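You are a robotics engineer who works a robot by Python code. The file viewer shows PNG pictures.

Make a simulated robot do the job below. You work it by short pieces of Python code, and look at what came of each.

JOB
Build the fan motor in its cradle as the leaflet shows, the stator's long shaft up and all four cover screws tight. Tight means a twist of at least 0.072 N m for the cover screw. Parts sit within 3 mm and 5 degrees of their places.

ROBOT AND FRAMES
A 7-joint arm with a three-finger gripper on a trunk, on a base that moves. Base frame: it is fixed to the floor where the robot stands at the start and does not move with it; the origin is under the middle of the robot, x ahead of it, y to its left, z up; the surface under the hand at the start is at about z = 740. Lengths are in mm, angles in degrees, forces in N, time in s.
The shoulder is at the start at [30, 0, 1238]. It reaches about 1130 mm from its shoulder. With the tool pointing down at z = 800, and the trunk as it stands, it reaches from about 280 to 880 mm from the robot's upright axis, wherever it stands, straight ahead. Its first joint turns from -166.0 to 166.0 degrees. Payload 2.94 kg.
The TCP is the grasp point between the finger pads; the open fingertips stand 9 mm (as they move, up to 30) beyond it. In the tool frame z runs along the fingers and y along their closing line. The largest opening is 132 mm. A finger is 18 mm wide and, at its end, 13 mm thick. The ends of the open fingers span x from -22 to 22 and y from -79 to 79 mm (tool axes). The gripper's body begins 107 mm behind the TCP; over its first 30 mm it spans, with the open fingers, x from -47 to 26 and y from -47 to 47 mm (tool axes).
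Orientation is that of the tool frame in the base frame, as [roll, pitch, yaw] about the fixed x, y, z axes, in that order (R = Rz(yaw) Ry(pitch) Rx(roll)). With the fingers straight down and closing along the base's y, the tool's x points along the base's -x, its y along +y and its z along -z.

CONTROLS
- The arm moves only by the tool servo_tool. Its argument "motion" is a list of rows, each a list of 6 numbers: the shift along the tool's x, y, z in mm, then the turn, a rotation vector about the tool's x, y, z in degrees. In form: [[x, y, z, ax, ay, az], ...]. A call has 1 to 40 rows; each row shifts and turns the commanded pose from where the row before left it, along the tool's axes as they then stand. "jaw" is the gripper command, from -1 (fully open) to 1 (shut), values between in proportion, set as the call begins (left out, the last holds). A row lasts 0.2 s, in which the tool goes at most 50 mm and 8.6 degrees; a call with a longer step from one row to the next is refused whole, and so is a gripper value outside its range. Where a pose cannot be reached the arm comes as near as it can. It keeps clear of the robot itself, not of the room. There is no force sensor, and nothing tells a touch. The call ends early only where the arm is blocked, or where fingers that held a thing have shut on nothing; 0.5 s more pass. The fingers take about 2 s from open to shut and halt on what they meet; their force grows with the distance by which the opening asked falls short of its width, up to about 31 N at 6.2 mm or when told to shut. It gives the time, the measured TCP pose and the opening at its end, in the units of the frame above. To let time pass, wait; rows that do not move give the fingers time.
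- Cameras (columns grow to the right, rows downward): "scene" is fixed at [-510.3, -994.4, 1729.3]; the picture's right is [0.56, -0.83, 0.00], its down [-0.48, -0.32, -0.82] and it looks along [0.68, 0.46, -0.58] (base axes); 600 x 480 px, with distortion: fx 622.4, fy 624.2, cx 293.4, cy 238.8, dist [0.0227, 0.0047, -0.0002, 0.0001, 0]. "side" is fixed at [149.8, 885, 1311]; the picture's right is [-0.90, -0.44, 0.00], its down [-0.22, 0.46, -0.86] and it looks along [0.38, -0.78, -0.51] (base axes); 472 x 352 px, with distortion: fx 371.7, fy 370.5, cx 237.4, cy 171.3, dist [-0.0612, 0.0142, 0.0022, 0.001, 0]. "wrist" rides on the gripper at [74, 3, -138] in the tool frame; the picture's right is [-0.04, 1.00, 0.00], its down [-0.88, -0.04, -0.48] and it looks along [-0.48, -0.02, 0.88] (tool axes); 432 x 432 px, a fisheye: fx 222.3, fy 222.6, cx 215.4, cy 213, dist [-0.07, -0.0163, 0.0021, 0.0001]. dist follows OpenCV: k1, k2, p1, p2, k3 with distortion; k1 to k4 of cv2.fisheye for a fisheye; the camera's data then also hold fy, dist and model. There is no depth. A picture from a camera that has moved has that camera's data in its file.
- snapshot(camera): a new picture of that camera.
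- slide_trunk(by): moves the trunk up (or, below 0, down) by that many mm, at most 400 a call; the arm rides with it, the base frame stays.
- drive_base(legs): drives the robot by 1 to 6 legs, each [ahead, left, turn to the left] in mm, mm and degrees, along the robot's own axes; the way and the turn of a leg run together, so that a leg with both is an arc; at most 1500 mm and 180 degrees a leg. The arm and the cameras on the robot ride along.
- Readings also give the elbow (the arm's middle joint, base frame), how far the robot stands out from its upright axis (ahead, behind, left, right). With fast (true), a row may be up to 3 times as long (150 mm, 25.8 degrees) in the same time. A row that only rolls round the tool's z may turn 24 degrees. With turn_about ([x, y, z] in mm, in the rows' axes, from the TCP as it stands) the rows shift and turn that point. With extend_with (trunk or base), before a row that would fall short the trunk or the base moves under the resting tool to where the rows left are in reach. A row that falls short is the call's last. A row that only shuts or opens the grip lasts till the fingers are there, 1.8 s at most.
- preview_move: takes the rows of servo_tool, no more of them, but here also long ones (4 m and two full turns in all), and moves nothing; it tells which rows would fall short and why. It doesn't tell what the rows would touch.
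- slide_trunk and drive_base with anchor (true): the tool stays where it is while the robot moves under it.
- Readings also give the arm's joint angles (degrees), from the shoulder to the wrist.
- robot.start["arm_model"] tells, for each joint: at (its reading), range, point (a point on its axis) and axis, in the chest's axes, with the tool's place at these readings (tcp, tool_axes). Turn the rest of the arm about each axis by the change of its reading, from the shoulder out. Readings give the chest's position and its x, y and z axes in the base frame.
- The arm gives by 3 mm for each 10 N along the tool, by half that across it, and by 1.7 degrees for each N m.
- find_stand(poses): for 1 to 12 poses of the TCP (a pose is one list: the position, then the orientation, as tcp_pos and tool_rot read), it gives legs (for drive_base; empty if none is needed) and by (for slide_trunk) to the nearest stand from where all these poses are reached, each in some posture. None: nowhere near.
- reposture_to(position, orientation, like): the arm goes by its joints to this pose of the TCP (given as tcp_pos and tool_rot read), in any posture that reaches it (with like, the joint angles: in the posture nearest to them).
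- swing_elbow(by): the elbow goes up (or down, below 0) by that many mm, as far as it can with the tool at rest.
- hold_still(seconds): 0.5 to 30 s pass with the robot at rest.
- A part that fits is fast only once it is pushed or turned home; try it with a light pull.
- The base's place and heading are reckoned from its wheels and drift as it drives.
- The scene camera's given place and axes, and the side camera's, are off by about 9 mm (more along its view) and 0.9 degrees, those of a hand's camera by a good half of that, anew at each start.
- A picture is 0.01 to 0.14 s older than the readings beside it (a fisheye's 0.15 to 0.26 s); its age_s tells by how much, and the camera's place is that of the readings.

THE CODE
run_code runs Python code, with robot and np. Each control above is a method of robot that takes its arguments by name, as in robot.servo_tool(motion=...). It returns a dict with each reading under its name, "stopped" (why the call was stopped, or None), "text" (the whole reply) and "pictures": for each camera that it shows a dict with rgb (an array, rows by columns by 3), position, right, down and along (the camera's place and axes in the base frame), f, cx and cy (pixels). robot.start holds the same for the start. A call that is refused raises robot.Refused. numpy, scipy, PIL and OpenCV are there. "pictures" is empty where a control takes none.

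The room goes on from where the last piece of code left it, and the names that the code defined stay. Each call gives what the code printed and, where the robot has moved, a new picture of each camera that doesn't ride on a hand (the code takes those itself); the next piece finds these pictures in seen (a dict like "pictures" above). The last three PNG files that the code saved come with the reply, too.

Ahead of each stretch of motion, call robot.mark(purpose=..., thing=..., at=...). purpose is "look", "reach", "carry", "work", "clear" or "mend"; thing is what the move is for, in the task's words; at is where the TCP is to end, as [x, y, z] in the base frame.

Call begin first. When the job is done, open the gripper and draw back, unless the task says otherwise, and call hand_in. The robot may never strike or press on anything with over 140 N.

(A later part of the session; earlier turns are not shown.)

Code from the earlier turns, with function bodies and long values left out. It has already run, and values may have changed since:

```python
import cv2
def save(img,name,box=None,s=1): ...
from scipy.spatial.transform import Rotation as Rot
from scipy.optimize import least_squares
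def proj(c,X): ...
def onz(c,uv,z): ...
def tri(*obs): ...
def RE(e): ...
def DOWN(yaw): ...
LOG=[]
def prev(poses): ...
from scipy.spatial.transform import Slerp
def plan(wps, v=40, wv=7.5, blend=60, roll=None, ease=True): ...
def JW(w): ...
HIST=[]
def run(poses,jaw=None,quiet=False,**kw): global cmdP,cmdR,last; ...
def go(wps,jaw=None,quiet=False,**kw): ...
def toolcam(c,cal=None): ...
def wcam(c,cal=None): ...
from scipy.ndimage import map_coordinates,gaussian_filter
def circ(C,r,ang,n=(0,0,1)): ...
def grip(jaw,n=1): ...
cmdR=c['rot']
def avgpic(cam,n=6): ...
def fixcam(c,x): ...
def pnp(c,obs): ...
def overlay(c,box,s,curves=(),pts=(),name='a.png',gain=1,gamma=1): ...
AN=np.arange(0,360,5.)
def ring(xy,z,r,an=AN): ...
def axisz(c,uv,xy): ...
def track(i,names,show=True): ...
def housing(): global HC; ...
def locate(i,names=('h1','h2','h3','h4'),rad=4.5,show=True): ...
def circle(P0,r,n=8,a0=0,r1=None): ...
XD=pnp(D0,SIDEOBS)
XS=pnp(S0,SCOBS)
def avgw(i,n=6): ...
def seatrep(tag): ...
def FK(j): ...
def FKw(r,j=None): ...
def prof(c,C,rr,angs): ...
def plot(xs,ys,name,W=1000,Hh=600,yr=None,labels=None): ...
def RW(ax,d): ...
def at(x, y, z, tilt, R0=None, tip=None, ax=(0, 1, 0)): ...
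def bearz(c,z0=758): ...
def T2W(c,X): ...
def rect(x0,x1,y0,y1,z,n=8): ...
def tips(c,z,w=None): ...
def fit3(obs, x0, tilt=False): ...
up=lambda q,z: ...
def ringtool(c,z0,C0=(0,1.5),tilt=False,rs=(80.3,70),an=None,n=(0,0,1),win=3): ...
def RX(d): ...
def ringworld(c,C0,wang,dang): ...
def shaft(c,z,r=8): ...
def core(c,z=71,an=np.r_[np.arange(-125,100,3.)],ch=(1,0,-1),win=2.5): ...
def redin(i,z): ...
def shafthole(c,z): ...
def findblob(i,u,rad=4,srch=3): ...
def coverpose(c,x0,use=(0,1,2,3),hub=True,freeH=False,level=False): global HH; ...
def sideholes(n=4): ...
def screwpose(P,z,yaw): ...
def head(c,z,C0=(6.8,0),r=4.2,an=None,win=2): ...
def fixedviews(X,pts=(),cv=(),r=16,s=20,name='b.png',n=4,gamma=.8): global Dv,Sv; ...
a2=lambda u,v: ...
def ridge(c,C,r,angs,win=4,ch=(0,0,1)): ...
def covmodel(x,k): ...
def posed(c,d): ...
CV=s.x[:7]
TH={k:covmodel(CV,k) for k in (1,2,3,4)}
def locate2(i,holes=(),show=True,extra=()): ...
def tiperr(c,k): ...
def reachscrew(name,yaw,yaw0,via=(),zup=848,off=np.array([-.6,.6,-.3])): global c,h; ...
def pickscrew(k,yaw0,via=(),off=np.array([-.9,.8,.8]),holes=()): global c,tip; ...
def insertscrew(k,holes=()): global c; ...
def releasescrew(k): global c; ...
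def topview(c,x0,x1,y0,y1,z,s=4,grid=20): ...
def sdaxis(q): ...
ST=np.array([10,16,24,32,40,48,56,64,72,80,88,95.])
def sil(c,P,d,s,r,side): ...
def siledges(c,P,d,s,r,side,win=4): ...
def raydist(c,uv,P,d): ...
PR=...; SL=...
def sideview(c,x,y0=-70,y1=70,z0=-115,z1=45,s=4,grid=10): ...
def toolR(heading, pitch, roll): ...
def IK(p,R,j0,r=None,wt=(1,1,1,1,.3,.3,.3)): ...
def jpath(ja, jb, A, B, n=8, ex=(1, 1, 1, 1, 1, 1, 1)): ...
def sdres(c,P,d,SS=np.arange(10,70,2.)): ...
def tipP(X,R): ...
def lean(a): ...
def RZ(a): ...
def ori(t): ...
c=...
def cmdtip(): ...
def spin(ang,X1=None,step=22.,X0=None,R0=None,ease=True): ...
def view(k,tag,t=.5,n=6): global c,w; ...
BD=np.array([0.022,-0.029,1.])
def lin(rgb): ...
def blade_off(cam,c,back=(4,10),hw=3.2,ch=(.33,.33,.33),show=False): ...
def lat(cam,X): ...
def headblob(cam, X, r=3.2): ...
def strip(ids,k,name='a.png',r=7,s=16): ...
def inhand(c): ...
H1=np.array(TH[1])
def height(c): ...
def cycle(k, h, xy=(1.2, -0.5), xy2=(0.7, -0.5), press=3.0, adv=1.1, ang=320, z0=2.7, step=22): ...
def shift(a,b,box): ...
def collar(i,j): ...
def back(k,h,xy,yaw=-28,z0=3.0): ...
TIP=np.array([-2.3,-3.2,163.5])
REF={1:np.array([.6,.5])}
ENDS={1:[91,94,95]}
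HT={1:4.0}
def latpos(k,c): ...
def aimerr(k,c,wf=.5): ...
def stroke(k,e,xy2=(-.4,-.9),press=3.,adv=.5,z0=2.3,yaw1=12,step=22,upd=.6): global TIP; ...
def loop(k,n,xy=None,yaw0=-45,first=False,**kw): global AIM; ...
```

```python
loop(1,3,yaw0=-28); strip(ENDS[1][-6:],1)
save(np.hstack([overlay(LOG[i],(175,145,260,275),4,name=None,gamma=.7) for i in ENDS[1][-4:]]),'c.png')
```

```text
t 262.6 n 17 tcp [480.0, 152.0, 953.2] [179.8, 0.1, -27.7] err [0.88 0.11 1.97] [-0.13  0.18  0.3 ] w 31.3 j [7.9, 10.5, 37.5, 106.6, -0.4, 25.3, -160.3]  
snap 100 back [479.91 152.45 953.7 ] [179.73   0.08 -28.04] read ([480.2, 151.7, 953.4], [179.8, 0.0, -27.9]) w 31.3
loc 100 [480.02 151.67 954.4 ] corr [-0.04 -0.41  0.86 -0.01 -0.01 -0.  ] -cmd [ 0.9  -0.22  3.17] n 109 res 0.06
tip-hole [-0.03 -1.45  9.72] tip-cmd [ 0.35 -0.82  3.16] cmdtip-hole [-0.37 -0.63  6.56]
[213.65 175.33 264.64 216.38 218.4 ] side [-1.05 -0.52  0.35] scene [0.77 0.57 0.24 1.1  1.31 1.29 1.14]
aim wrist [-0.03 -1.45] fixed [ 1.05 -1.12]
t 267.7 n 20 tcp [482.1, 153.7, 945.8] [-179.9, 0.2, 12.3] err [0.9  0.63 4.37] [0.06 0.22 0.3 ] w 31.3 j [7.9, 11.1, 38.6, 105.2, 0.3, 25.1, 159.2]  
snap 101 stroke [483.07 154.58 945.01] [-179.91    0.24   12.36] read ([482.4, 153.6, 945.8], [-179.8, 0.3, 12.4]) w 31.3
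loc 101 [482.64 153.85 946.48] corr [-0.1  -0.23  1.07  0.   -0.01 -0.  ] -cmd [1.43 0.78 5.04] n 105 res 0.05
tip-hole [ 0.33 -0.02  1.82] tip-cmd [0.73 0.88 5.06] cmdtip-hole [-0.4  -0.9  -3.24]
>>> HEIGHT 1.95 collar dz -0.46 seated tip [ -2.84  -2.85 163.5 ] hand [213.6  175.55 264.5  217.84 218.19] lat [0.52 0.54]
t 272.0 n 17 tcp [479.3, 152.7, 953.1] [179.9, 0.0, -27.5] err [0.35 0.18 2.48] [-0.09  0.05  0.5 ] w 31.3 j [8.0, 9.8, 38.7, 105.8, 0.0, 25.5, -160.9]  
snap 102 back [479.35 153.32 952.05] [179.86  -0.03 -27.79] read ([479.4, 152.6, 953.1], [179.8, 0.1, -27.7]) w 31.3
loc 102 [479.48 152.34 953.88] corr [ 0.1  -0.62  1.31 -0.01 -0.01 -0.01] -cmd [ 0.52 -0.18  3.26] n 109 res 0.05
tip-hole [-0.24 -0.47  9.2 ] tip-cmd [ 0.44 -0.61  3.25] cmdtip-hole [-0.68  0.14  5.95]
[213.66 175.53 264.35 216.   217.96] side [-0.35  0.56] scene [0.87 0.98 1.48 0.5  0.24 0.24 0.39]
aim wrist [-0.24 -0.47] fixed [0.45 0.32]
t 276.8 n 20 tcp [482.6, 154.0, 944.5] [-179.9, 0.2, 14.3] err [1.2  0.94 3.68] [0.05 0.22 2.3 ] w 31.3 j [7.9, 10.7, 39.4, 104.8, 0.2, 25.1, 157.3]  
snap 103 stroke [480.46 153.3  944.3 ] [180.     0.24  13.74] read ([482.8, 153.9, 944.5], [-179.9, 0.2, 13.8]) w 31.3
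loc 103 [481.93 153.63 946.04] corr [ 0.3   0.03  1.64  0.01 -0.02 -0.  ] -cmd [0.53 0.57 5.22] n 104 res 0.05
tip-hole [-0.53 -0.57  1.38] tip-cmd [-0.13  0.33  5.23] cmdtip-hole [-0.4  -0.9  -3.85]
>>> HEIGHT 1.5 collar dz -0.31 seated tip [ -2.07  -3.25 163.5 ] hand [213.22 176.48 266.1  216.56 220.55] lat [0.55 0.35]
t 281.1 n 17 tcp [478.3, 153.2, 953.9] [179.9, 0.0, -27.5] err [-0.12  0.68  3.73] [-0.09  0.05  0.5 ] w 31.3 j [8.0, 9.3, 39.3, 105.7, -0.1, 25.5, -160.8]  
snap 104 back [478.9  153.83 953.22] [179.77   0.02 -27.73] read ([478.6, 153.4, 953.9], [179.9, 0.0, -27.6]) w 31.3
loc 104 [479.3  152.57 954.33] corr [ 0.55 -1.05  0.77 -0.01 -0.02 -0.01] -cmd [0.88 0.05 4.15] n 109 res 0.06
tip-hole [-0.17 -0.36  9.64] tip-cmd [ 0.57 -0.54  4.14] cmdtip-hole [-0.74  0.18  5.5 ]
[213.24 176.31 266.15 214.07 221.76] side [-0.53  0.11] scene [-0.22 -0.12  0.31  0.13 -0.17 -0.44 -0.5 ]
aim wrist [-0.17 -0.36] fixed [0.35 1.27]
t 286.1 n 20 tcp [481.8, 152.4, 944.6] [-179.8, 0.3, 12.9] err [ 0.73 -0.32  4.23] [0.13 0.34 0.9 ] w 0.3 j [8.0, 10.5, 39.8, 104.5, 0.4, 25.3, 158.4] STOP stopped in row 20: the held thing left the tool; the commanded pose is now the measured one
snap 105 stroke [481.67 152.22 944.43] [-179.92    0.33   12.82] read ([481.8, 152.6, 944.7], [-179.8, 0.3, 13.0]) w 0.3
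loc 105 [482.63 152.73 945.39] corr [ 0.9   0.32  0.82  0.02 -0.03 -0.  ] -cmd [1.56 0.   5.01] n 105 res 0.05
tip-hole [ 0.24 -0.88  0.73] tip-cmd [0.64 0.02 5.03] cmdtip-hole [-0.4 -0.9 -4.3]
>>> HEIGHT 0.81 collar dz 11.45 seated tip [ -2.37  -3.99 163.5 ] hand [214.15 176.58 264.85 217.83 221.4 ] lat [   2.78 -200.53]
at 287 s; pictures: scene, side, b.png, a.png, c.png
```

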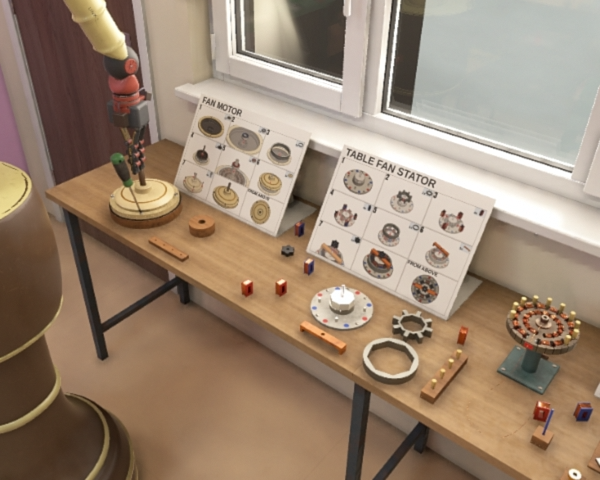

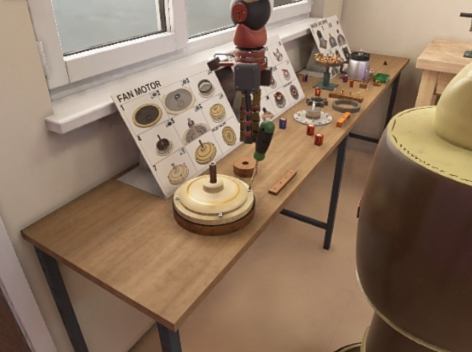

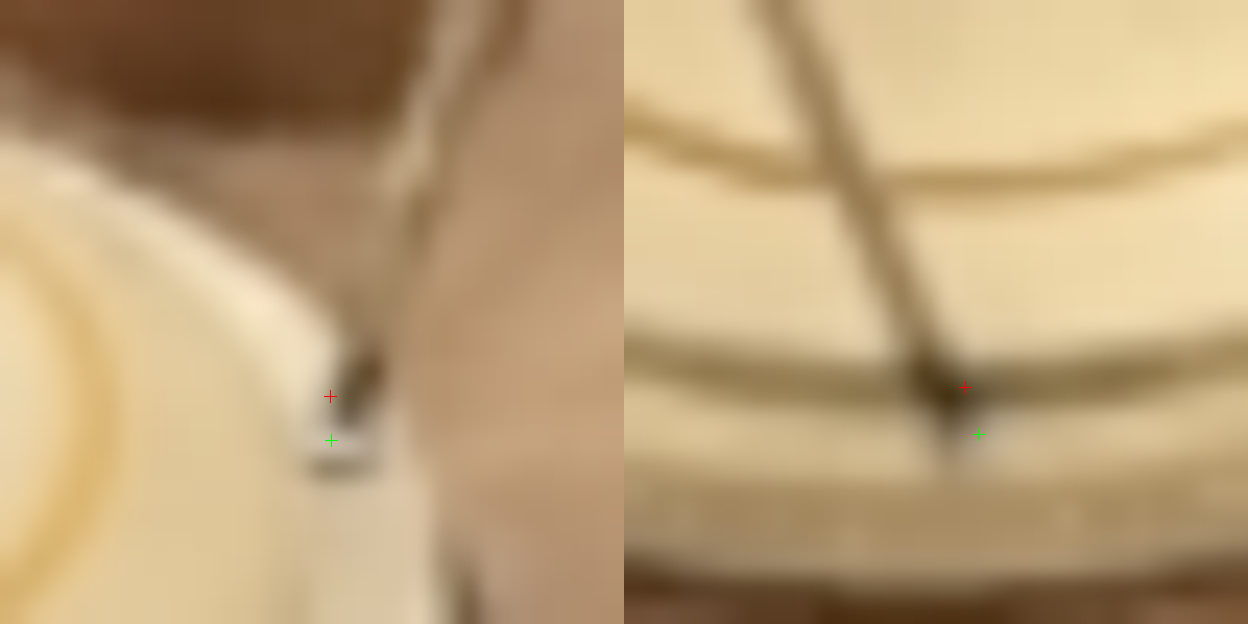

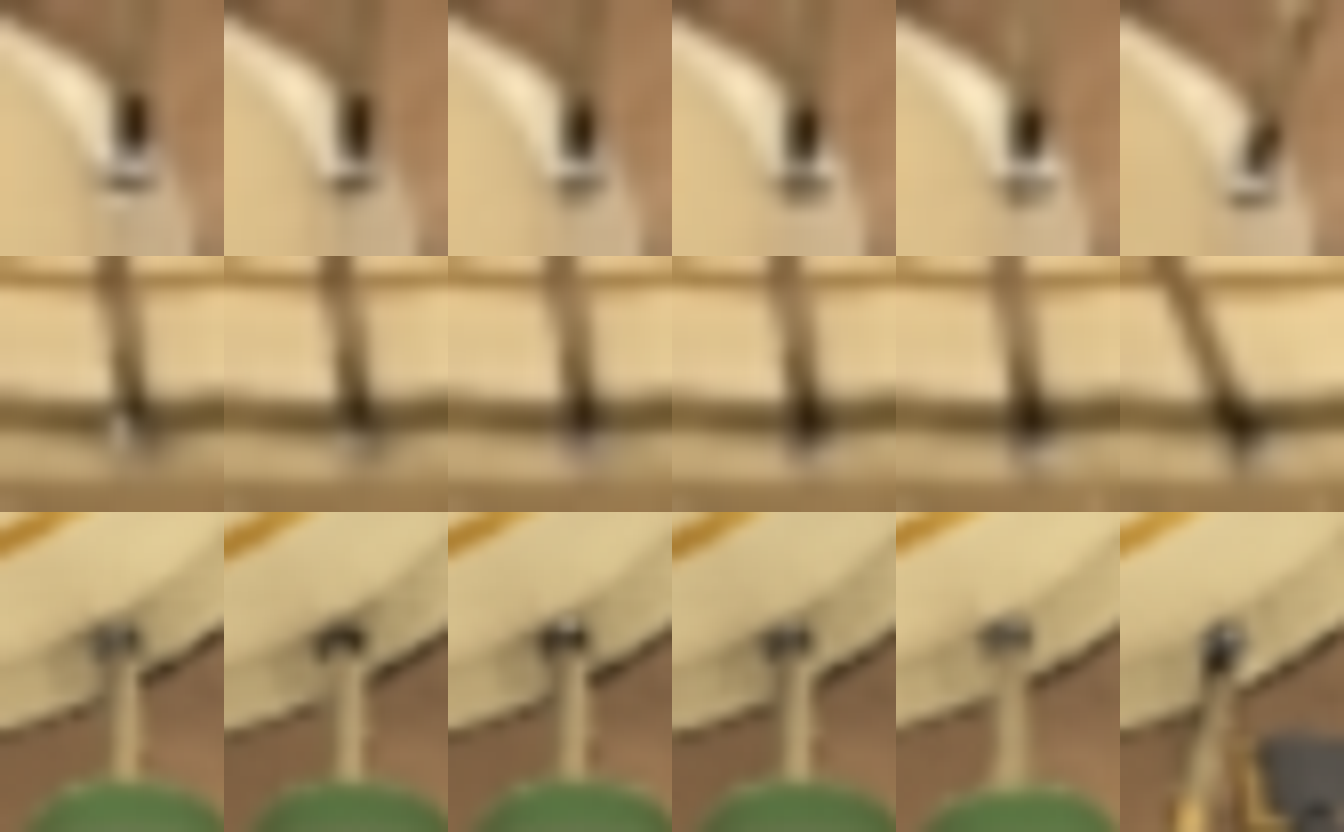

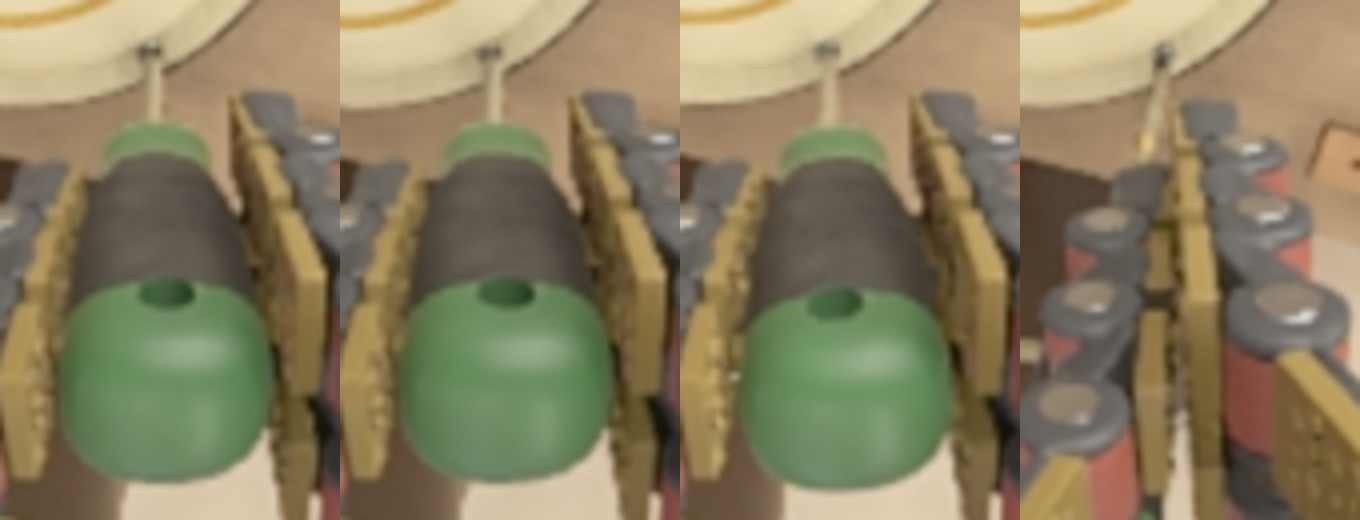

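```python
D1=fixcam(avgpic('side',4),XD); S1=fixcam(avgpic('scene',4),XS); r_=robot.snapshot(camera='wrist'); print(r_['text'])
bd=(205,60,305,200); bs=(90,100,190,240)
save(np.hstack([overlay(LOG[105]['D'],bd,4,name=None,gamma=.7),overlay(D1,bd,4,name=None,gamma=.7),overlay(LOG[105]['S'],bs,4,name=None,gamma=.7),overlay(S1,bs,4,name=None,gamma=.7)]),'a.png')
save(r_['pictures']['wrist']['rgb'],'b.png',s=2.5)
for h_ in HIST[-4:]: print(h_[2]['text'],'\n')
```

```text
taken
t: 272.0
tcp_pos: [479.3, 152.7, 953.1]
tool_rot: [179.9, 0.0, -27.5]
gripper_width: 31.3
joint angles: [8.0, 9.8, 38.7, 105.8, 0.0, 25.5, -160.9]
elbow: [262.7, 184.4, 1575.4]
joints allow a turn about the tool's z of: [330.0, -10.0]
trunk travel left (down, up): [-305.0, 235.0]
robot x, y, heading: [1.7, 219.1, -0.5]
stands out: [568.0, 270.0, 273.0, 270.0]
chest position: [6.5, 219.0, 1240.6]
chest axes: [[1.0, -0.0066, -0.0041], [0.0066, 1.0, -0.0004], [0.0041, 0.0004, 1.0]] 

t: 276.8
tcp_pos: [482.6, 154.0, 944.5]
tool_rot: [-179.9, 0.2, 14.3]
gripper_width: 31.3
joint angles: [7.9, 10.7, 39.4, 104.8, 0.2, 25.1, 157.3]
elbow: [269.2, 185.6, 1572.7]
joints allow a turn about the tool's z of: [10.0, -330.0]
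trunk travel left (down, up): [-305.0, 235.0]
robot x, y, heading: [1.7, 219.1, -0.5]
stands out: [577.0, 270.0, 274.0, 270.0]
chest position: [5.1, 217.7, 1239.4]
chest axes: [[1.0, -0.0065, -0.0035], [0.0065, 1.0, -0.0006], [0.0035, 0.0006, 1.0]] 

t: 281.1
tcp_pos: [478.3, 153.2, 953.9]
tool_rot: [179.9, 0.0, -27.5]
gripper_width: 31.3
joint angles: [8.0, 9.3, 39.3, 105.7, -0.1, 25.5, -160.8]
elbow: [259.4, 183.4, 1577.1]
joints allow a turn about the tool's z of: [330.0, -10.0]
trunk travel left (down, up): [-305.0, 235.0]
robot x, y, heading: [1.7, 219.1, -0.5]
stands out: [567.0, 270.0, 274.0, 270.0]
chest position: [6.9, 218.7, 1239.0]
chest axes: [[1.0, -0.0066, -0.0041], [0.0066, 1.0, -0.0005], [0.0041, 0.0005, 1.0]] 

t: 286.1
tcp_pos: [481.8, 152.4, 944.6]
tool_rot: [-179.8, 0.3, 12.9]
gripper_width: 0.3
joint angles: [8.0, 10.5, 39.8, 104.5, 0.4, 25.3, 158.4]
elbow: [267.9, 182.8, 1571.5]
joints allow a turn about the tool's z of: [10.0, -330.0]
trunk travel left (down, up): [-305.0, 235.0]
robot x, y, heading: [1.7, 219.1, -0.5]
stands out: [578.0, 270.0, 273.0, 270.0]
chest position: [7.0, 218.5, 1239.0]
chest axes: [[1.0, -0.0067, -0.0042], [0.0067, 1.0, -0.0004], [0.0042, 0.0003, 1.0]]
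stopped in row 20: the held thing left the tool; the commanded pose is now the measured one
at 287 s; pictures: a.png, b.png
```

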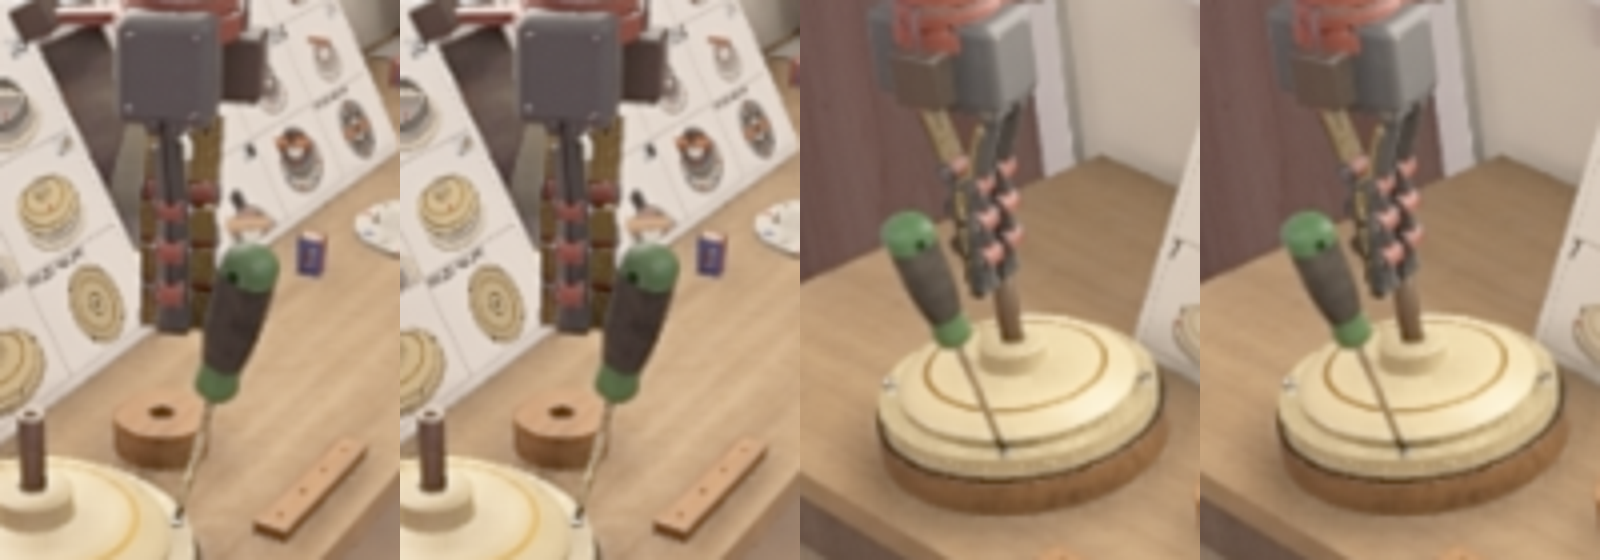

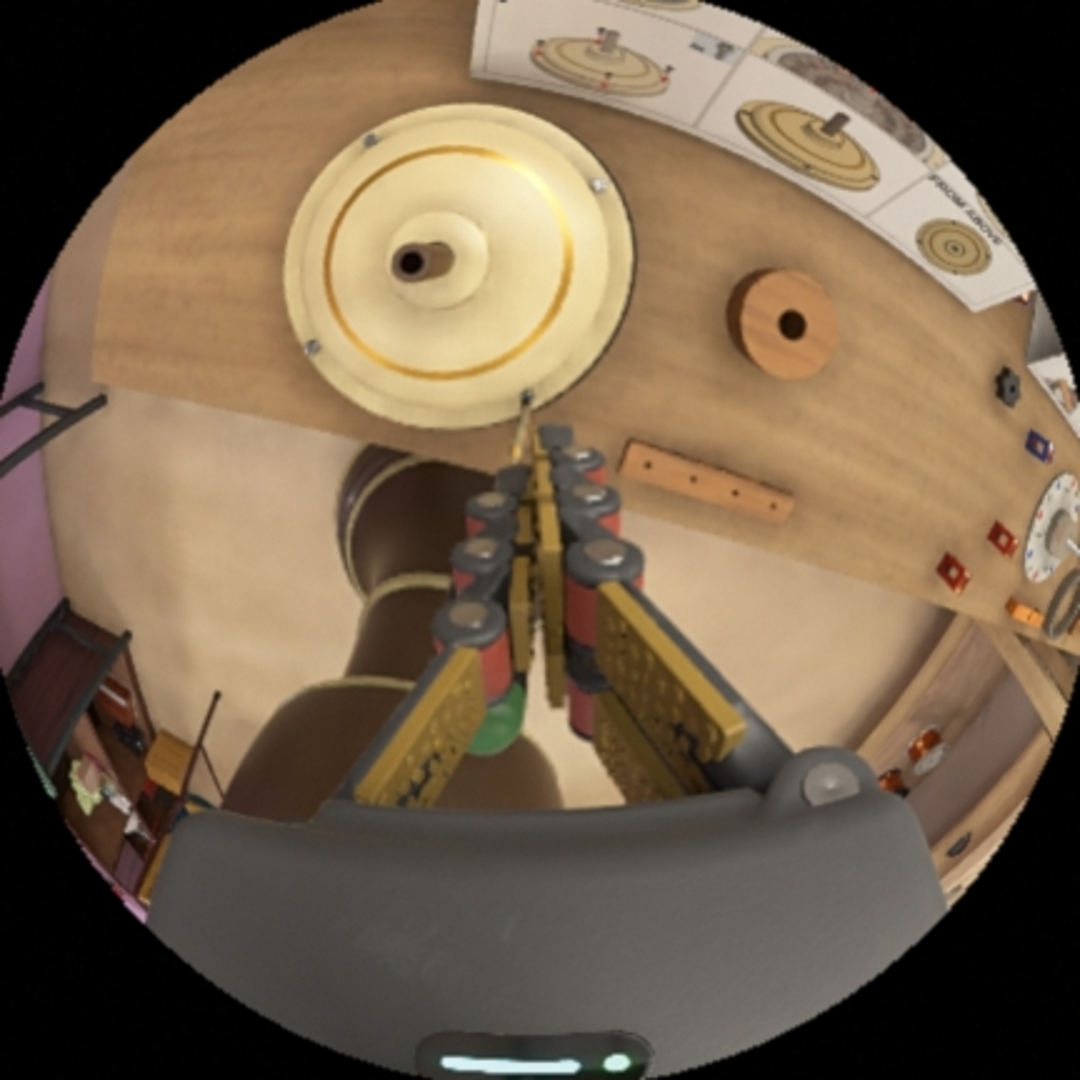

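```python
c=LOG[105]; w=wcam(c)
for i in (99,101,103,104,105):
    w_=wcam(LOG[i]); o=[]
    for k in (1,2,3,4):
        z=CV[2]+(2 if k==1 else 6); X=np.r_[TH[k][:2],z]; Y=onz(w_,headblob(w_,X,5.5),z); v=Y[:2]-CV[:2]; a0=np.array(TH[k][:2])-CV[:2]
        o.append((round(np.degrees(np.arctan2(a0[0]*v[1]-a0[1]*v[0],a0@v)),2),round(np.linalg.norm(v),1)))
    print(i,np.array(o).ravel())
def green(cam,u,r=9):
    im=np.asarray(cam['rgb'],float); g=np.clip((im[...,1]-im[...,0])/(im[...,1]+im[...,0]+10)/.12,0,1); u=np.array(u,float)
    yy,xx=np.mgrid[:g.shape[0],:g.shape[1]]
    for it in range(4):
        m=g*(np.hypot(xx-u[0],yy-u[1])<r); u=np.array([(m*xx).sum(),(m*yy).sum()])/m.sum()
    return u
for i in (86,87,90,92,99,101):
    c_=LOG[i]; X=T2W(c_,[-3.5,-1,53]); Y,e=tri(*[(c_[k],green(c_[k],proj(c_[k],X))) for k in 'DS']); print(i,'collar in tool',c_['rot'].inv().apply(Y-c_['tcp']),'world diff',Y-X,e)
Cc,e1=tri((D1,green(D1,(259,156))),(S1,green(S1,(128,183)))); Cb,e2=tri((D1,green(D1,(268,127),11)),(S1,green(S1,(117,158),11)))
print(Cc,e1,Cb,e2,np.linalg.norm(Cb-Cc),(Cc-Cb)/np.linalg.norm(Cb-Cc))
save(np.vstack([np.hstack([overlay(LOG[i]['D'],(165,165,265,240),5,name=None) for i in (101,104,105)]),np.hstack([overlay(LOG[i]['S'],(95,160,195,235),5,name=None) for i in (101,104,105)])]),'a.png')
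```

```text
99 [ 1.21 88.7   0.52 92.3   0.65 91.6  -0.07 91.5 ]
101 [ 1.   88.8   0.58 92.7   0.54 91.3  -0.03 91.8 ]
103 [ 0.76 88.3   0.17 91.9  -0.64 91.4  -0.29 91.9 ]
104 [ 0.45 91.3   0.07 92.5   0.43 91.   -0.58 91.4 ]
105 [-0.01 91.   -0.13 92.1  -0.4  91.7  -0.42 91.7 ]
86 collar in tool [-5.31 -3.95 54.03] world diff [ 0.19 -3.45 -1.04] [array([-0.2, -0.2]), array([-0.1,  0.2])]
87 collar in tool [-0.63  1.51 53.02] world diff [ 1.35 -3.57 -0.03] [array([-0. , -0.1]), array([-0.,  0.])]
90 collar in tool [-1.4  -2.15 51.36] world diff [-0.79 -2.25  1.64] [array([-0.3, -0.4]), array([-0.2,  0.4])]
92 collar in tool [-0.65  1.78 52.84] world diff [ 1.19 -3.79  0.16] [array([-0., -0.]), array([-0.,  0.])]
99 collar in tool [-4.58  1.65 52.75] world diff [-0.49 -2.82  0.25] [array([0.1, 0.1]), array([ 0.1, -0.1])]
101 collar in tool [-4.5   1.04 52.59] world diff [-0.54 -2.21  0.41] [array([0.1, 0.1]), array([ 0.1, -0.1])]
[452.23 158.86 889.83] [array([-0.1, -0.2]), array([-0.1,  0.2])] [431.67 162.15 970.11] [array([-0.1, -0.2]), array([-0.1,  0.2])] 82.93919645807794 [ 0.25 -0.04 -0.97]
at 287 s; pictures: a.png
```

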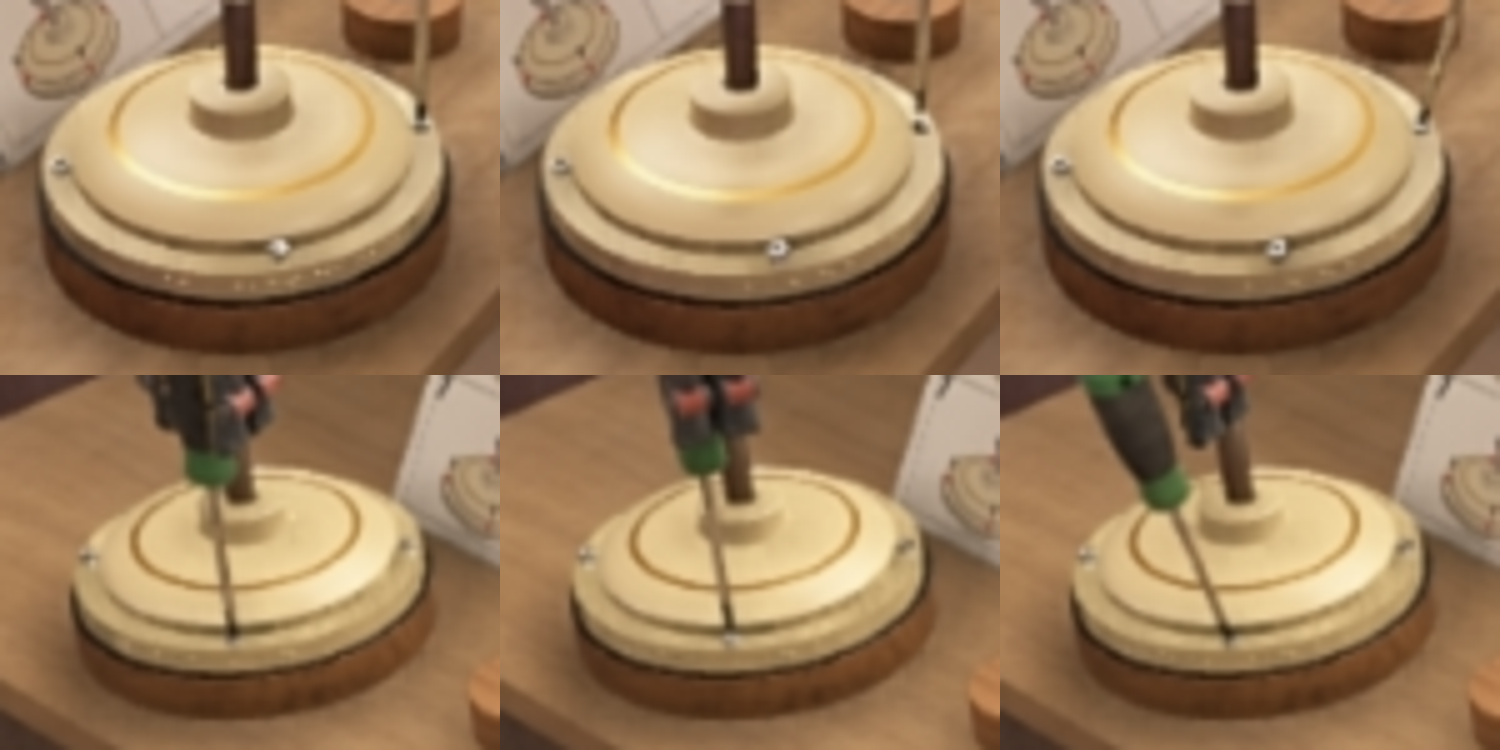

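```python
r_=HIST[-1][2]; cmdP=np.array(r_['tcp_pos'],float); cmdR=RE(r_['tool_rot'])
Tp=np.array([477.7,157.1,782.6]); U=np.array([431.3,166.3,970.])-Tp; U/=np.linalg.norm(U)
P=Tp+U*SL; d=-U; print('axis in tool',c['rot'].inv().apply(P+np.outer([0,41,75,105,SL],d)-c['tcp']))
overlay(w,(165,145,250,310),6,[sil(w,P,d,ST,PR,1),sil(w,P,d,ST,PR,-1),P+np.outer([0,105,130,160,180,SL],d),circ(P+d*8,15.8,AN[::4],d)],name='a.png',gamma=.7)
def alignz(R,z):
    a=R.apply([0,0,1]); v=np.cross(a,z); return Rot.from_rotvec(v/np.linalg.norm(v)*np.arccos(np.clip(a@z,-1,1)))*R
RQ=alignz(DOWN(16),d); PQ=Tp+U*162; print(PQ,RQ.as_euler('xyz',degrees=True))
mid=cmdP+cmdR.apply([-6,-14,-1]); sm=Slerp([0,1],Rot.concatenate([cmdR,RQ]))
ps=plan([(mid,sm(.3)),(PQ,RQ)],v=8,wv=4,blend=8)
def clear(p,R,wd):
    A=R.inv().apply(P+np.outer(ST,d)-p); m=(A[:,2]<32); A=A[m]; r=PR[m]; o=[]
    for x0,x1,y0,y1 in ((-9,9,-wd/2-20,-wd/2),(-22,22,wd/2,wd/2+20)):
        o.append((np.hypot(A[:,0]-np.clip(A[:,0],x0,x1),A[:,1]-np.clip(A[:,1],y0,y1))-r).min())
    return np.round(o,1)
print([clear(cmdP,cmdR,x) for x in (0,20,40,58)]); print([clear(p,R,58) for p,R in ps]); print(prev(ps))
```

```text
axis in tool [[-49.7  -25.78 -35.07]
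 [-40.33 -21.63   4.63]
 [-32.56 -18.19  37.55]
 [-25.7  -15.16  66.6 ]
 [ -2.99  -5.11 162.81]]
[438.81 164.81 939.67] [173.42 -12.57  16.73]
[array([9.8, 7.5]), array([ 9.8, 16.5]), array([ 9.8, 25.9]), array([11.5, 34.5])]
[array([11.8, 31.5]), array([12.9, 25.4]), array([12.5, 20.3]), array([10.5, 18.2]), array([ 9.1, 16.8]), array([ 9.5, 15.2]), array([11.6, 13.5]), array([12.6, 12.6])]
every row is in reach
at 287 s; pictures: scene, side, a.png
```

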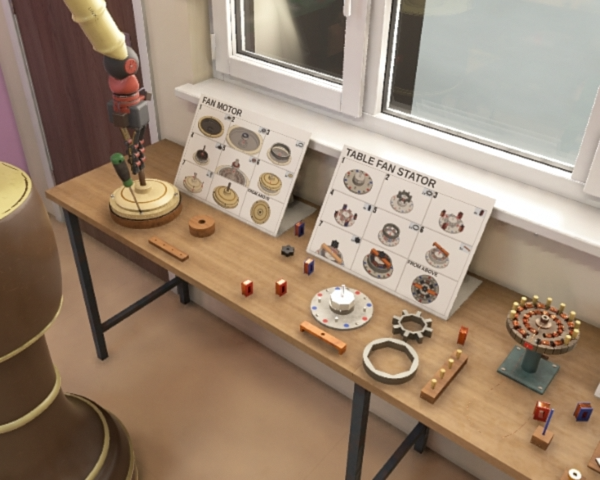

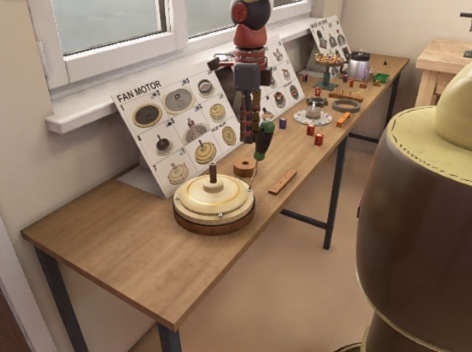

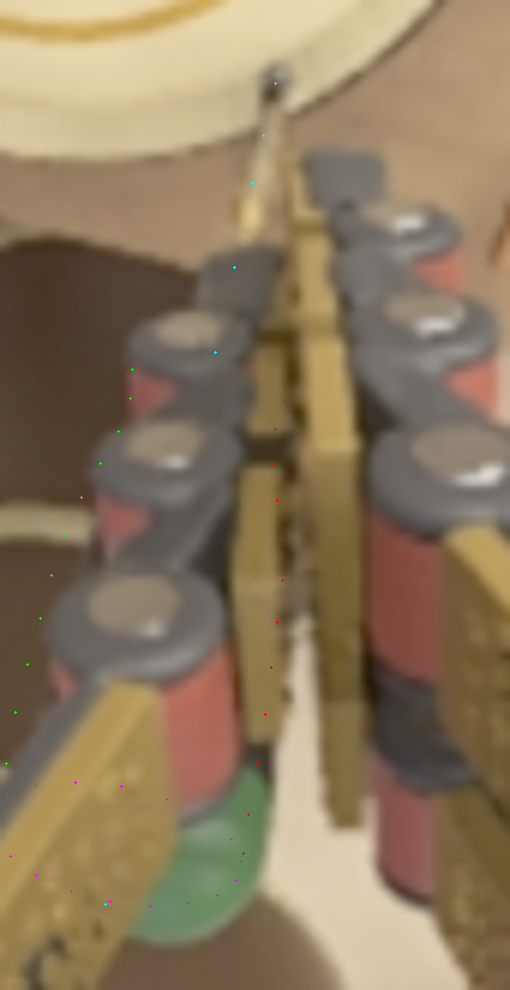

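```python
U=np.array([431.7,164.2,970.])-Tp; U/=np.linalg.norm(U); P=Tp+U*SL; d=-U
RQ=alignz(DOWN(16),d); PQ=Tp+U*162-[.5,.7,1.5]
mid=cmdP+cmdR.apply([-6,-14,-1]); sm=Slerp([0,1],Rot.concatenate([cmdR,RQ]))
ps=[(cmdP.copy(),cmdR)]+plan([(mid,sm(.3)),(PQ,RQ)],v=8,wv=3,blend=8)
robot.mark(purpose='mend',thing='screwdriver',at=list(PQ))
run(ps,jaw=JW(54))
view(1,'round leaning handle')
overlay(w,(150,135,280,285),7,[sil(w,P,d,ST,PR,1),sil(w,P,d,ST,PR,-1),P+np.outer([0,105,130,160,180,SL],d),T2W(c,np.outer([-42,0,60,100,162],[0,0,1]))],name='a.png',gamma=.7)
print('axis in tool',c['rot'].inv().apply(P+np.outer([0,41,105,SL],d)-c['tcp']),sdres(w,P,d))
save(np.hstack([overlay(c['D'],(225,80,305,200),7,name=None,gamma=.6),overlay(c['S'],(85,110,165,230),7,name=None,gamma=.6)]),'b.png')
```

```text
t 290.7 n 9 tcp [439.1, 163.4, 938.7] [174.2, -12.7, 16.6] err [0.49 1.04 0.38] [ 0.15 -0.02 -0.03] w 53.3 j [7.4, -0.3, 47.5, 117.0, -1.9, 1.7, 158.2]  
snap 106 round leaning handle [438.09 161.67 938.  ] [174.16 -12.71  16.37] read ([439.2, 163.3, 938.7], [174.2, -12.7, 16.6]) w 53.3
loc 106 [438.28 162.43 938.78] corr [-0.37 -0.06  0.42  0.01 -0.    0.  ] -cmd [-0.33  0.07  0.45] n 99 res 0.05
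tip-hole [-4.39  3.25 -1.94] tip-cmd [-0.24  0.24  0.47] cmdtip-hole [-4.15  3.01 -2.41]
axis in tool [[  1.21  -0.32 -43.21]
 [  1.18  -0.29  -2.21]
 [  1.14  -0.24  61.79]
 [  1.07  -0.16 161.16]] [-1.88  1.35]
at 291 s; pictures: scene, side, c.png, a.png, b.png
```

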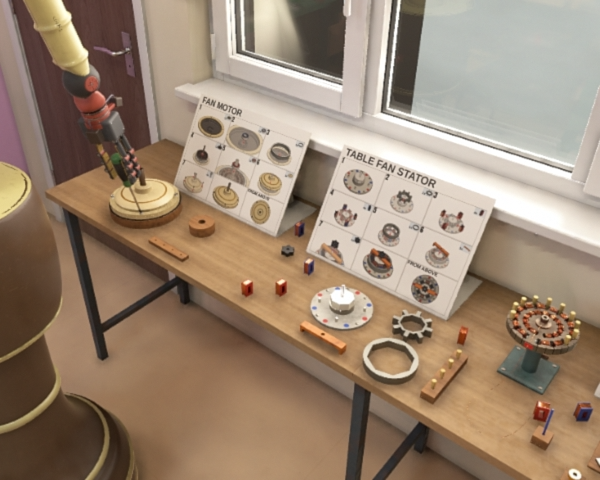

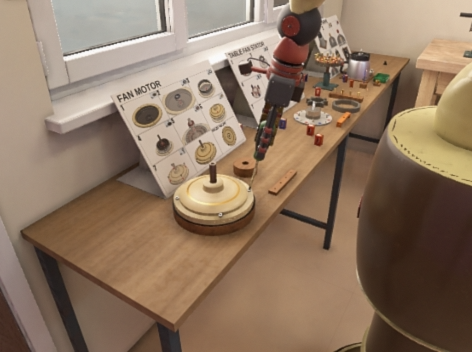

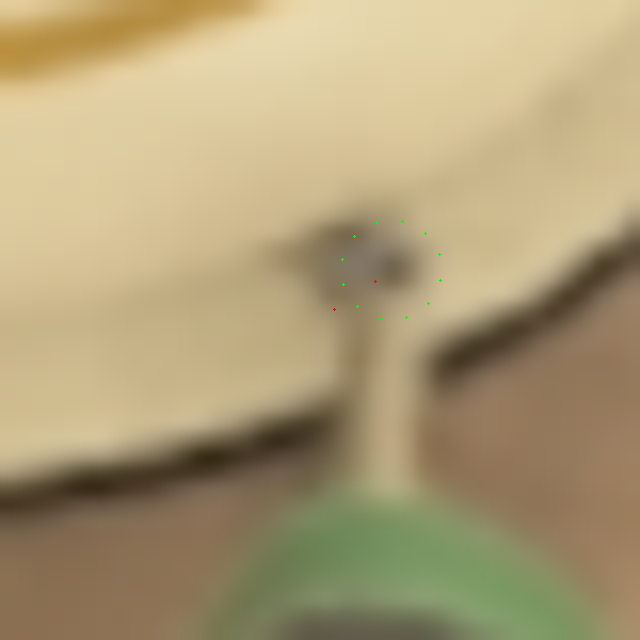

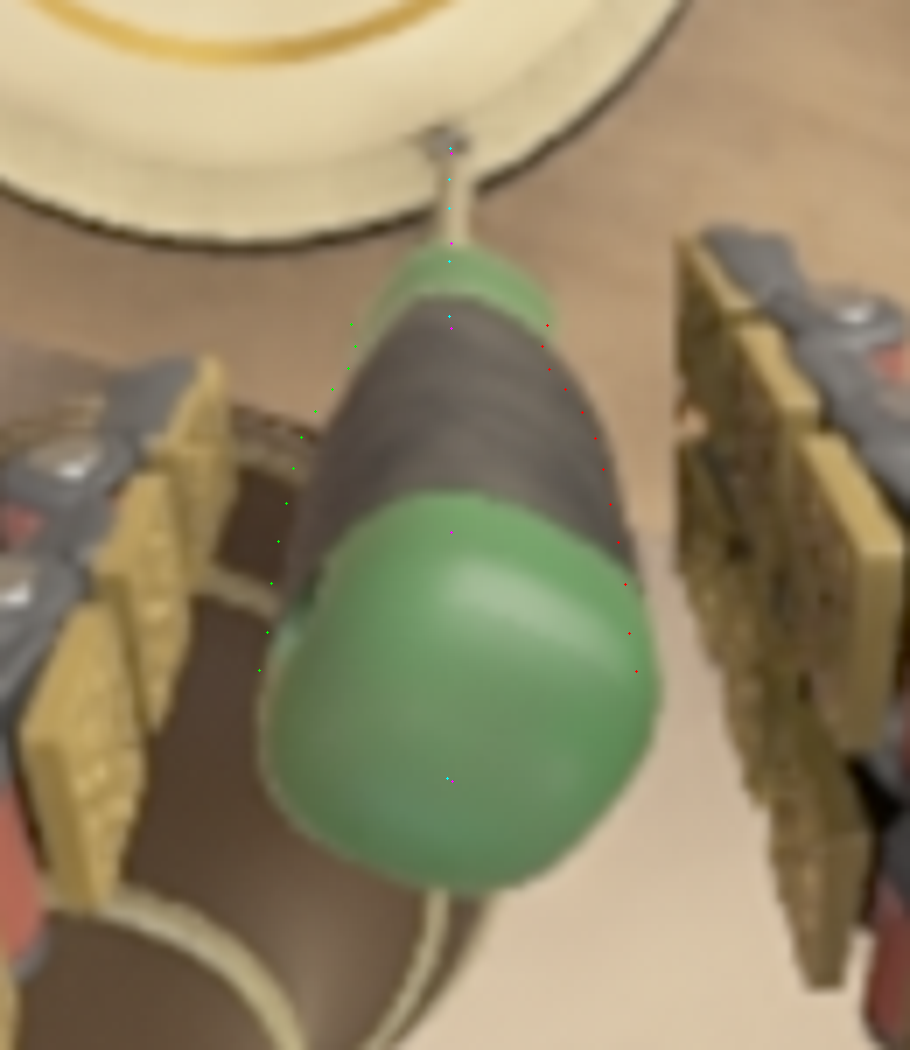

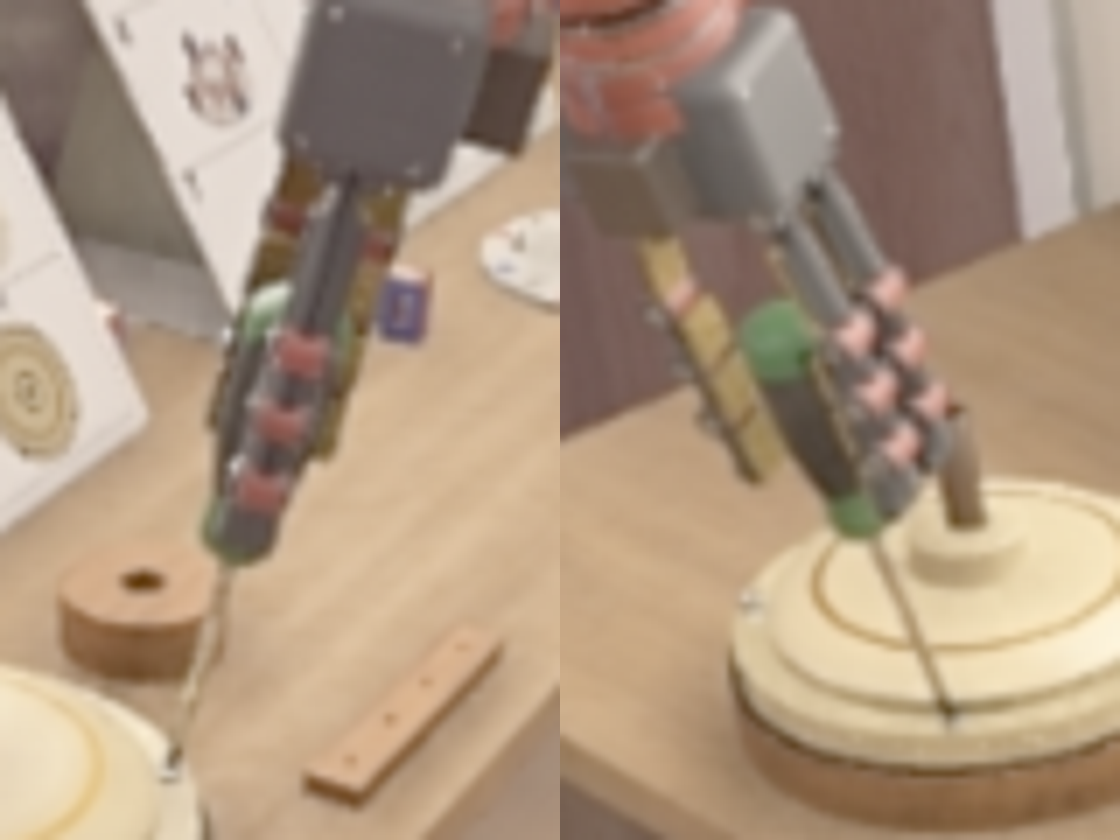

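```python
def xsec(c,z,s=10,r=26):
    T=toolcam(c); ys=np.arange(-r,r,1/s); xs=np.arange(r,-r,-1/s); X=np.stack(np.broadcast_arrays(xs[:,None],ys[None,:],np.float64(z)),-1)
    m=proj(T,X).astype(np.float32); im=cv2.remap((255*(np.asarray(c['rgb'])/255)**.7).astype(np.uint8),m[...,0],m[...,1],cv2.INTER_CUBIC)
    for x in range(-25,26,5):
        for y in range(-25,26,5): cv2.circle(im,(int((y+r)*s),int((r-x)*s)),2 if x==0 or y==0 else 1,(255,255,255),-1)
    return im
def supe(a,th,n=2.7): t=np.radians(th); return a/(np.abs(np.cos(t))**n+np.abs(np.sin(t))**n)**(1/n)
def capedge(c,z,C0,rot0,angs=np.arange(-75,76,3.)):
    T=toolcam(c); im=np.asarray(c['rgb'],float); g=im[...,1]-im[...,0]; rr=supe(15.5,angs-rot0)[:,None]+np.linspace(-4,4,81)[None,:]; t=np.radians(angs)[:,None]
    X=np.stack([C0[0]+rr*np.cos(t),C0[1]+rr*np.sin(t),z+0*rr],-1); m=proj(T,X); v=map_coordinates(g,[m[...,1],m[...,0]],order=3); gr=-np.gradient(gaussian_filter(v,(0,3)),axis=1); k=gr.argmax(1)
    ok=(k>3)&(k<77)&(np.abs((angs-rot0+90)%180-90)>18); return X[np.arange(len(angs)),k][ok,:2]
E1=capedge(LOG[101],-23,(-4.5,1),0); E2=capedge(LOG[106],-25,(1,1),-57)
def f(x):
    r=[]
    for E,q in ((E1,x[:3]),(E2,x[3:6])):
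        v=E-q[:2]; r.append(np.linalg.norm(v,axis=1)-supe(x[6],np.degrees(np.arctan2(v[:,1],v[:,0]))-q[2],x[7]))
    return np.concatenate(r)
s_=least_squares(f,[-4.5,1,0,1,1,-57,15.5,2.7],loss='soft_l1',f_scale=.15); print(s_.x,np.median(np.abs(s_.fun))); HQ=s_.x[6:]
ims=[]
for i,z,E,q in ((101,-23,E1,s_.x[:3]),(106,-25,E2,s_.x[3:6])):
    im=xsec(LOG[i],z)
    for p in E: cv2.circle(im,(int((p[1]+26)*10),int((26-p[0])*10)),2,(255,0,0),-1)
    for a in range(0,360,4):
        r=supe(HQ[0],a-q[2],HQ[1]); cv2.circle(im,(int((q[1]+r*np.sin(np.radians(a))+26)*10),int((26-q[0]-r*np.cos(np.radians(a)))*10)),1,(0,0,255),-1)
    ims.append(im)
save(np.vstack([np.hstack(ims),np.hstack([xsec(LOG[101],39),xsec(LOG[106],37)])]),'a.png')
```

```text
[ -6.88   0.78   2.29  -0.72   1.13 -55.3   16.15   2.7 ] 0.07055867363401624
at 291 s; pictures: a.png
```

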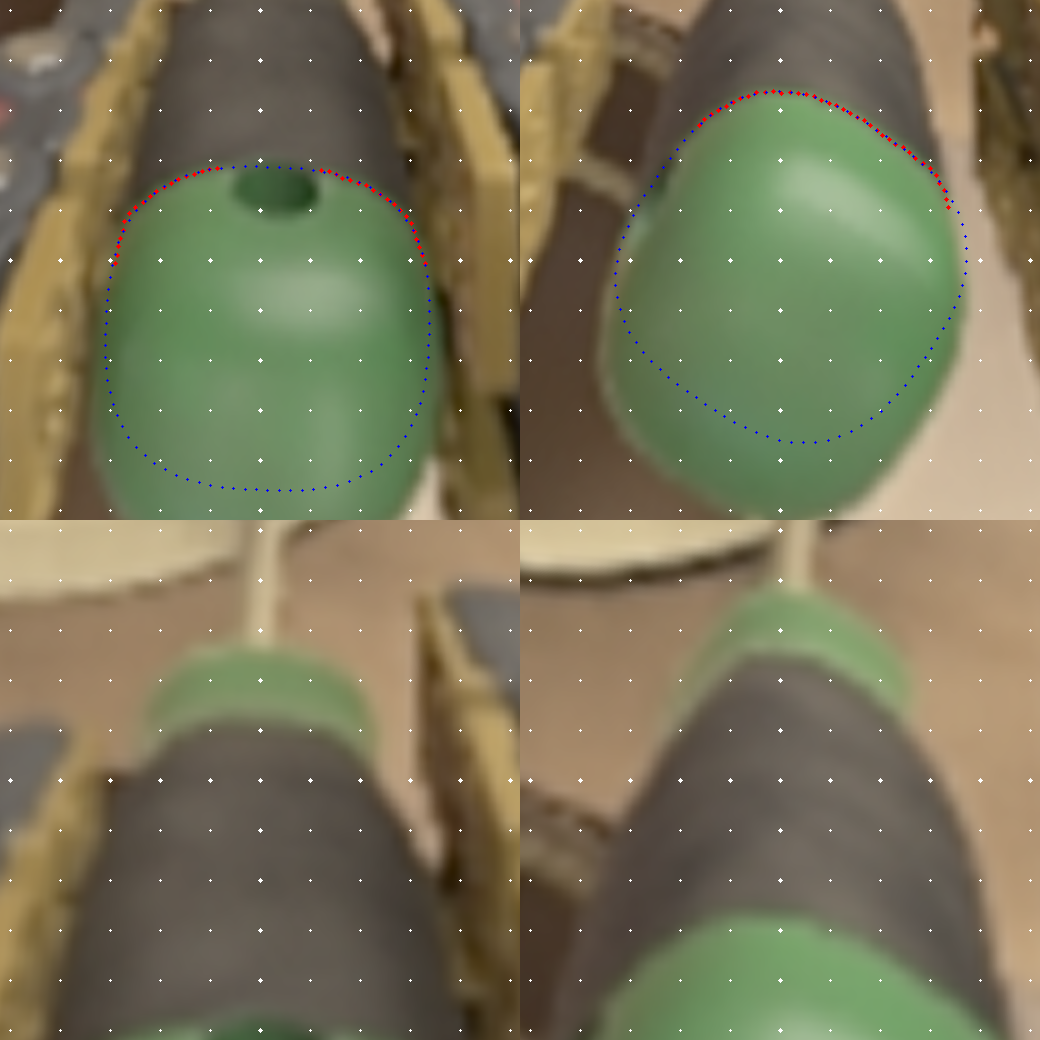

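```python
R_=cmdR; p=cmdP+cmdR.apply([0.2,0.8,0])
robot.mark(purpose='mend',thing='screwdriver',at=list(p))
go([(p,R_*RZ(-55.3))],wv=8.3,jaw=JW(45))
view(1,'facing flats')
def capfit(c,z=-25,q=(0,0,0)):
    q=np.array(q,float)
    for it in range(2):
        E=capedge(c,z,q[:2],q[2])
        def f(q): v=E-q[:2]; return np.linalg.norm(v,axis=1)-supe(HQ[0],np.degrees(np.arctan2(v[:,1],v[:,0]))-q[2],HQ[1])
        q=least_squares(f,q,loss='soft_l1',f_scale=.15).x
    return q
q=capfit(c); print('cap',q,'tip in tool',c['rot'].inv().apply(Tp-c['tcp']))
print('cap from previous view, in this tool frame',c['rot'].inv().apply(T2W(LOG[106],[-.72,1.13,-25])-c['tcp']))
overlay(w,(150,135,280,285),7,[P+np.outer([0,105,130,160,180,SL],d),T2W(c,np.outer([-42,0,60,100,162],[0,0,1]))],name='a.png',gamma=.7)
save(np.hstack([overlay(c['D'],(225,80,305,200),7,name=None,gamma=.6),overlay(c['S'],(85,110,165,230),7,name=None,gamma=.6)]),'b.png')
```

```text
t 293.3 n 8 tcp [439.4, 162.2, 938.4] [166.4, -2.5, 71.5] err [ 0.39  0.55 -0.05] [ 0.16  0.1  -0.08] w 45.2 j [7.6, 3.7, 41.8, 120.4, -25.3, 0.2, 126.1]  
snap 107 facing flats [438.8  161.85 939.08] [166.34  -2.43  71.19] read ([439.2, 162.2, 938.5], [166.4, -2.5, 71.4]) w 45.2
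loc 107 [438.55 161.95 939.88] corr [-0.45 -0.07  1.09 -0.   -0.01  0.  ] -cmd [-0.46  0.31  1.44] n 108 res 0.05
tip-hole [-5.33 -1.33 -0.97] tip-cmd [-0.66  0.27  1.39] cmdtip-hole [-4.67 -1.6  -2.36]
cap [-0.58  1.02 -2.52] tip in tool [  1.35   0.31 162.15]
cap from previous view, in this tool frame [ -1.07  -0.64 -24.  ]
at 294 s; pictures: scene, side, c.png, a.png, b.png
```

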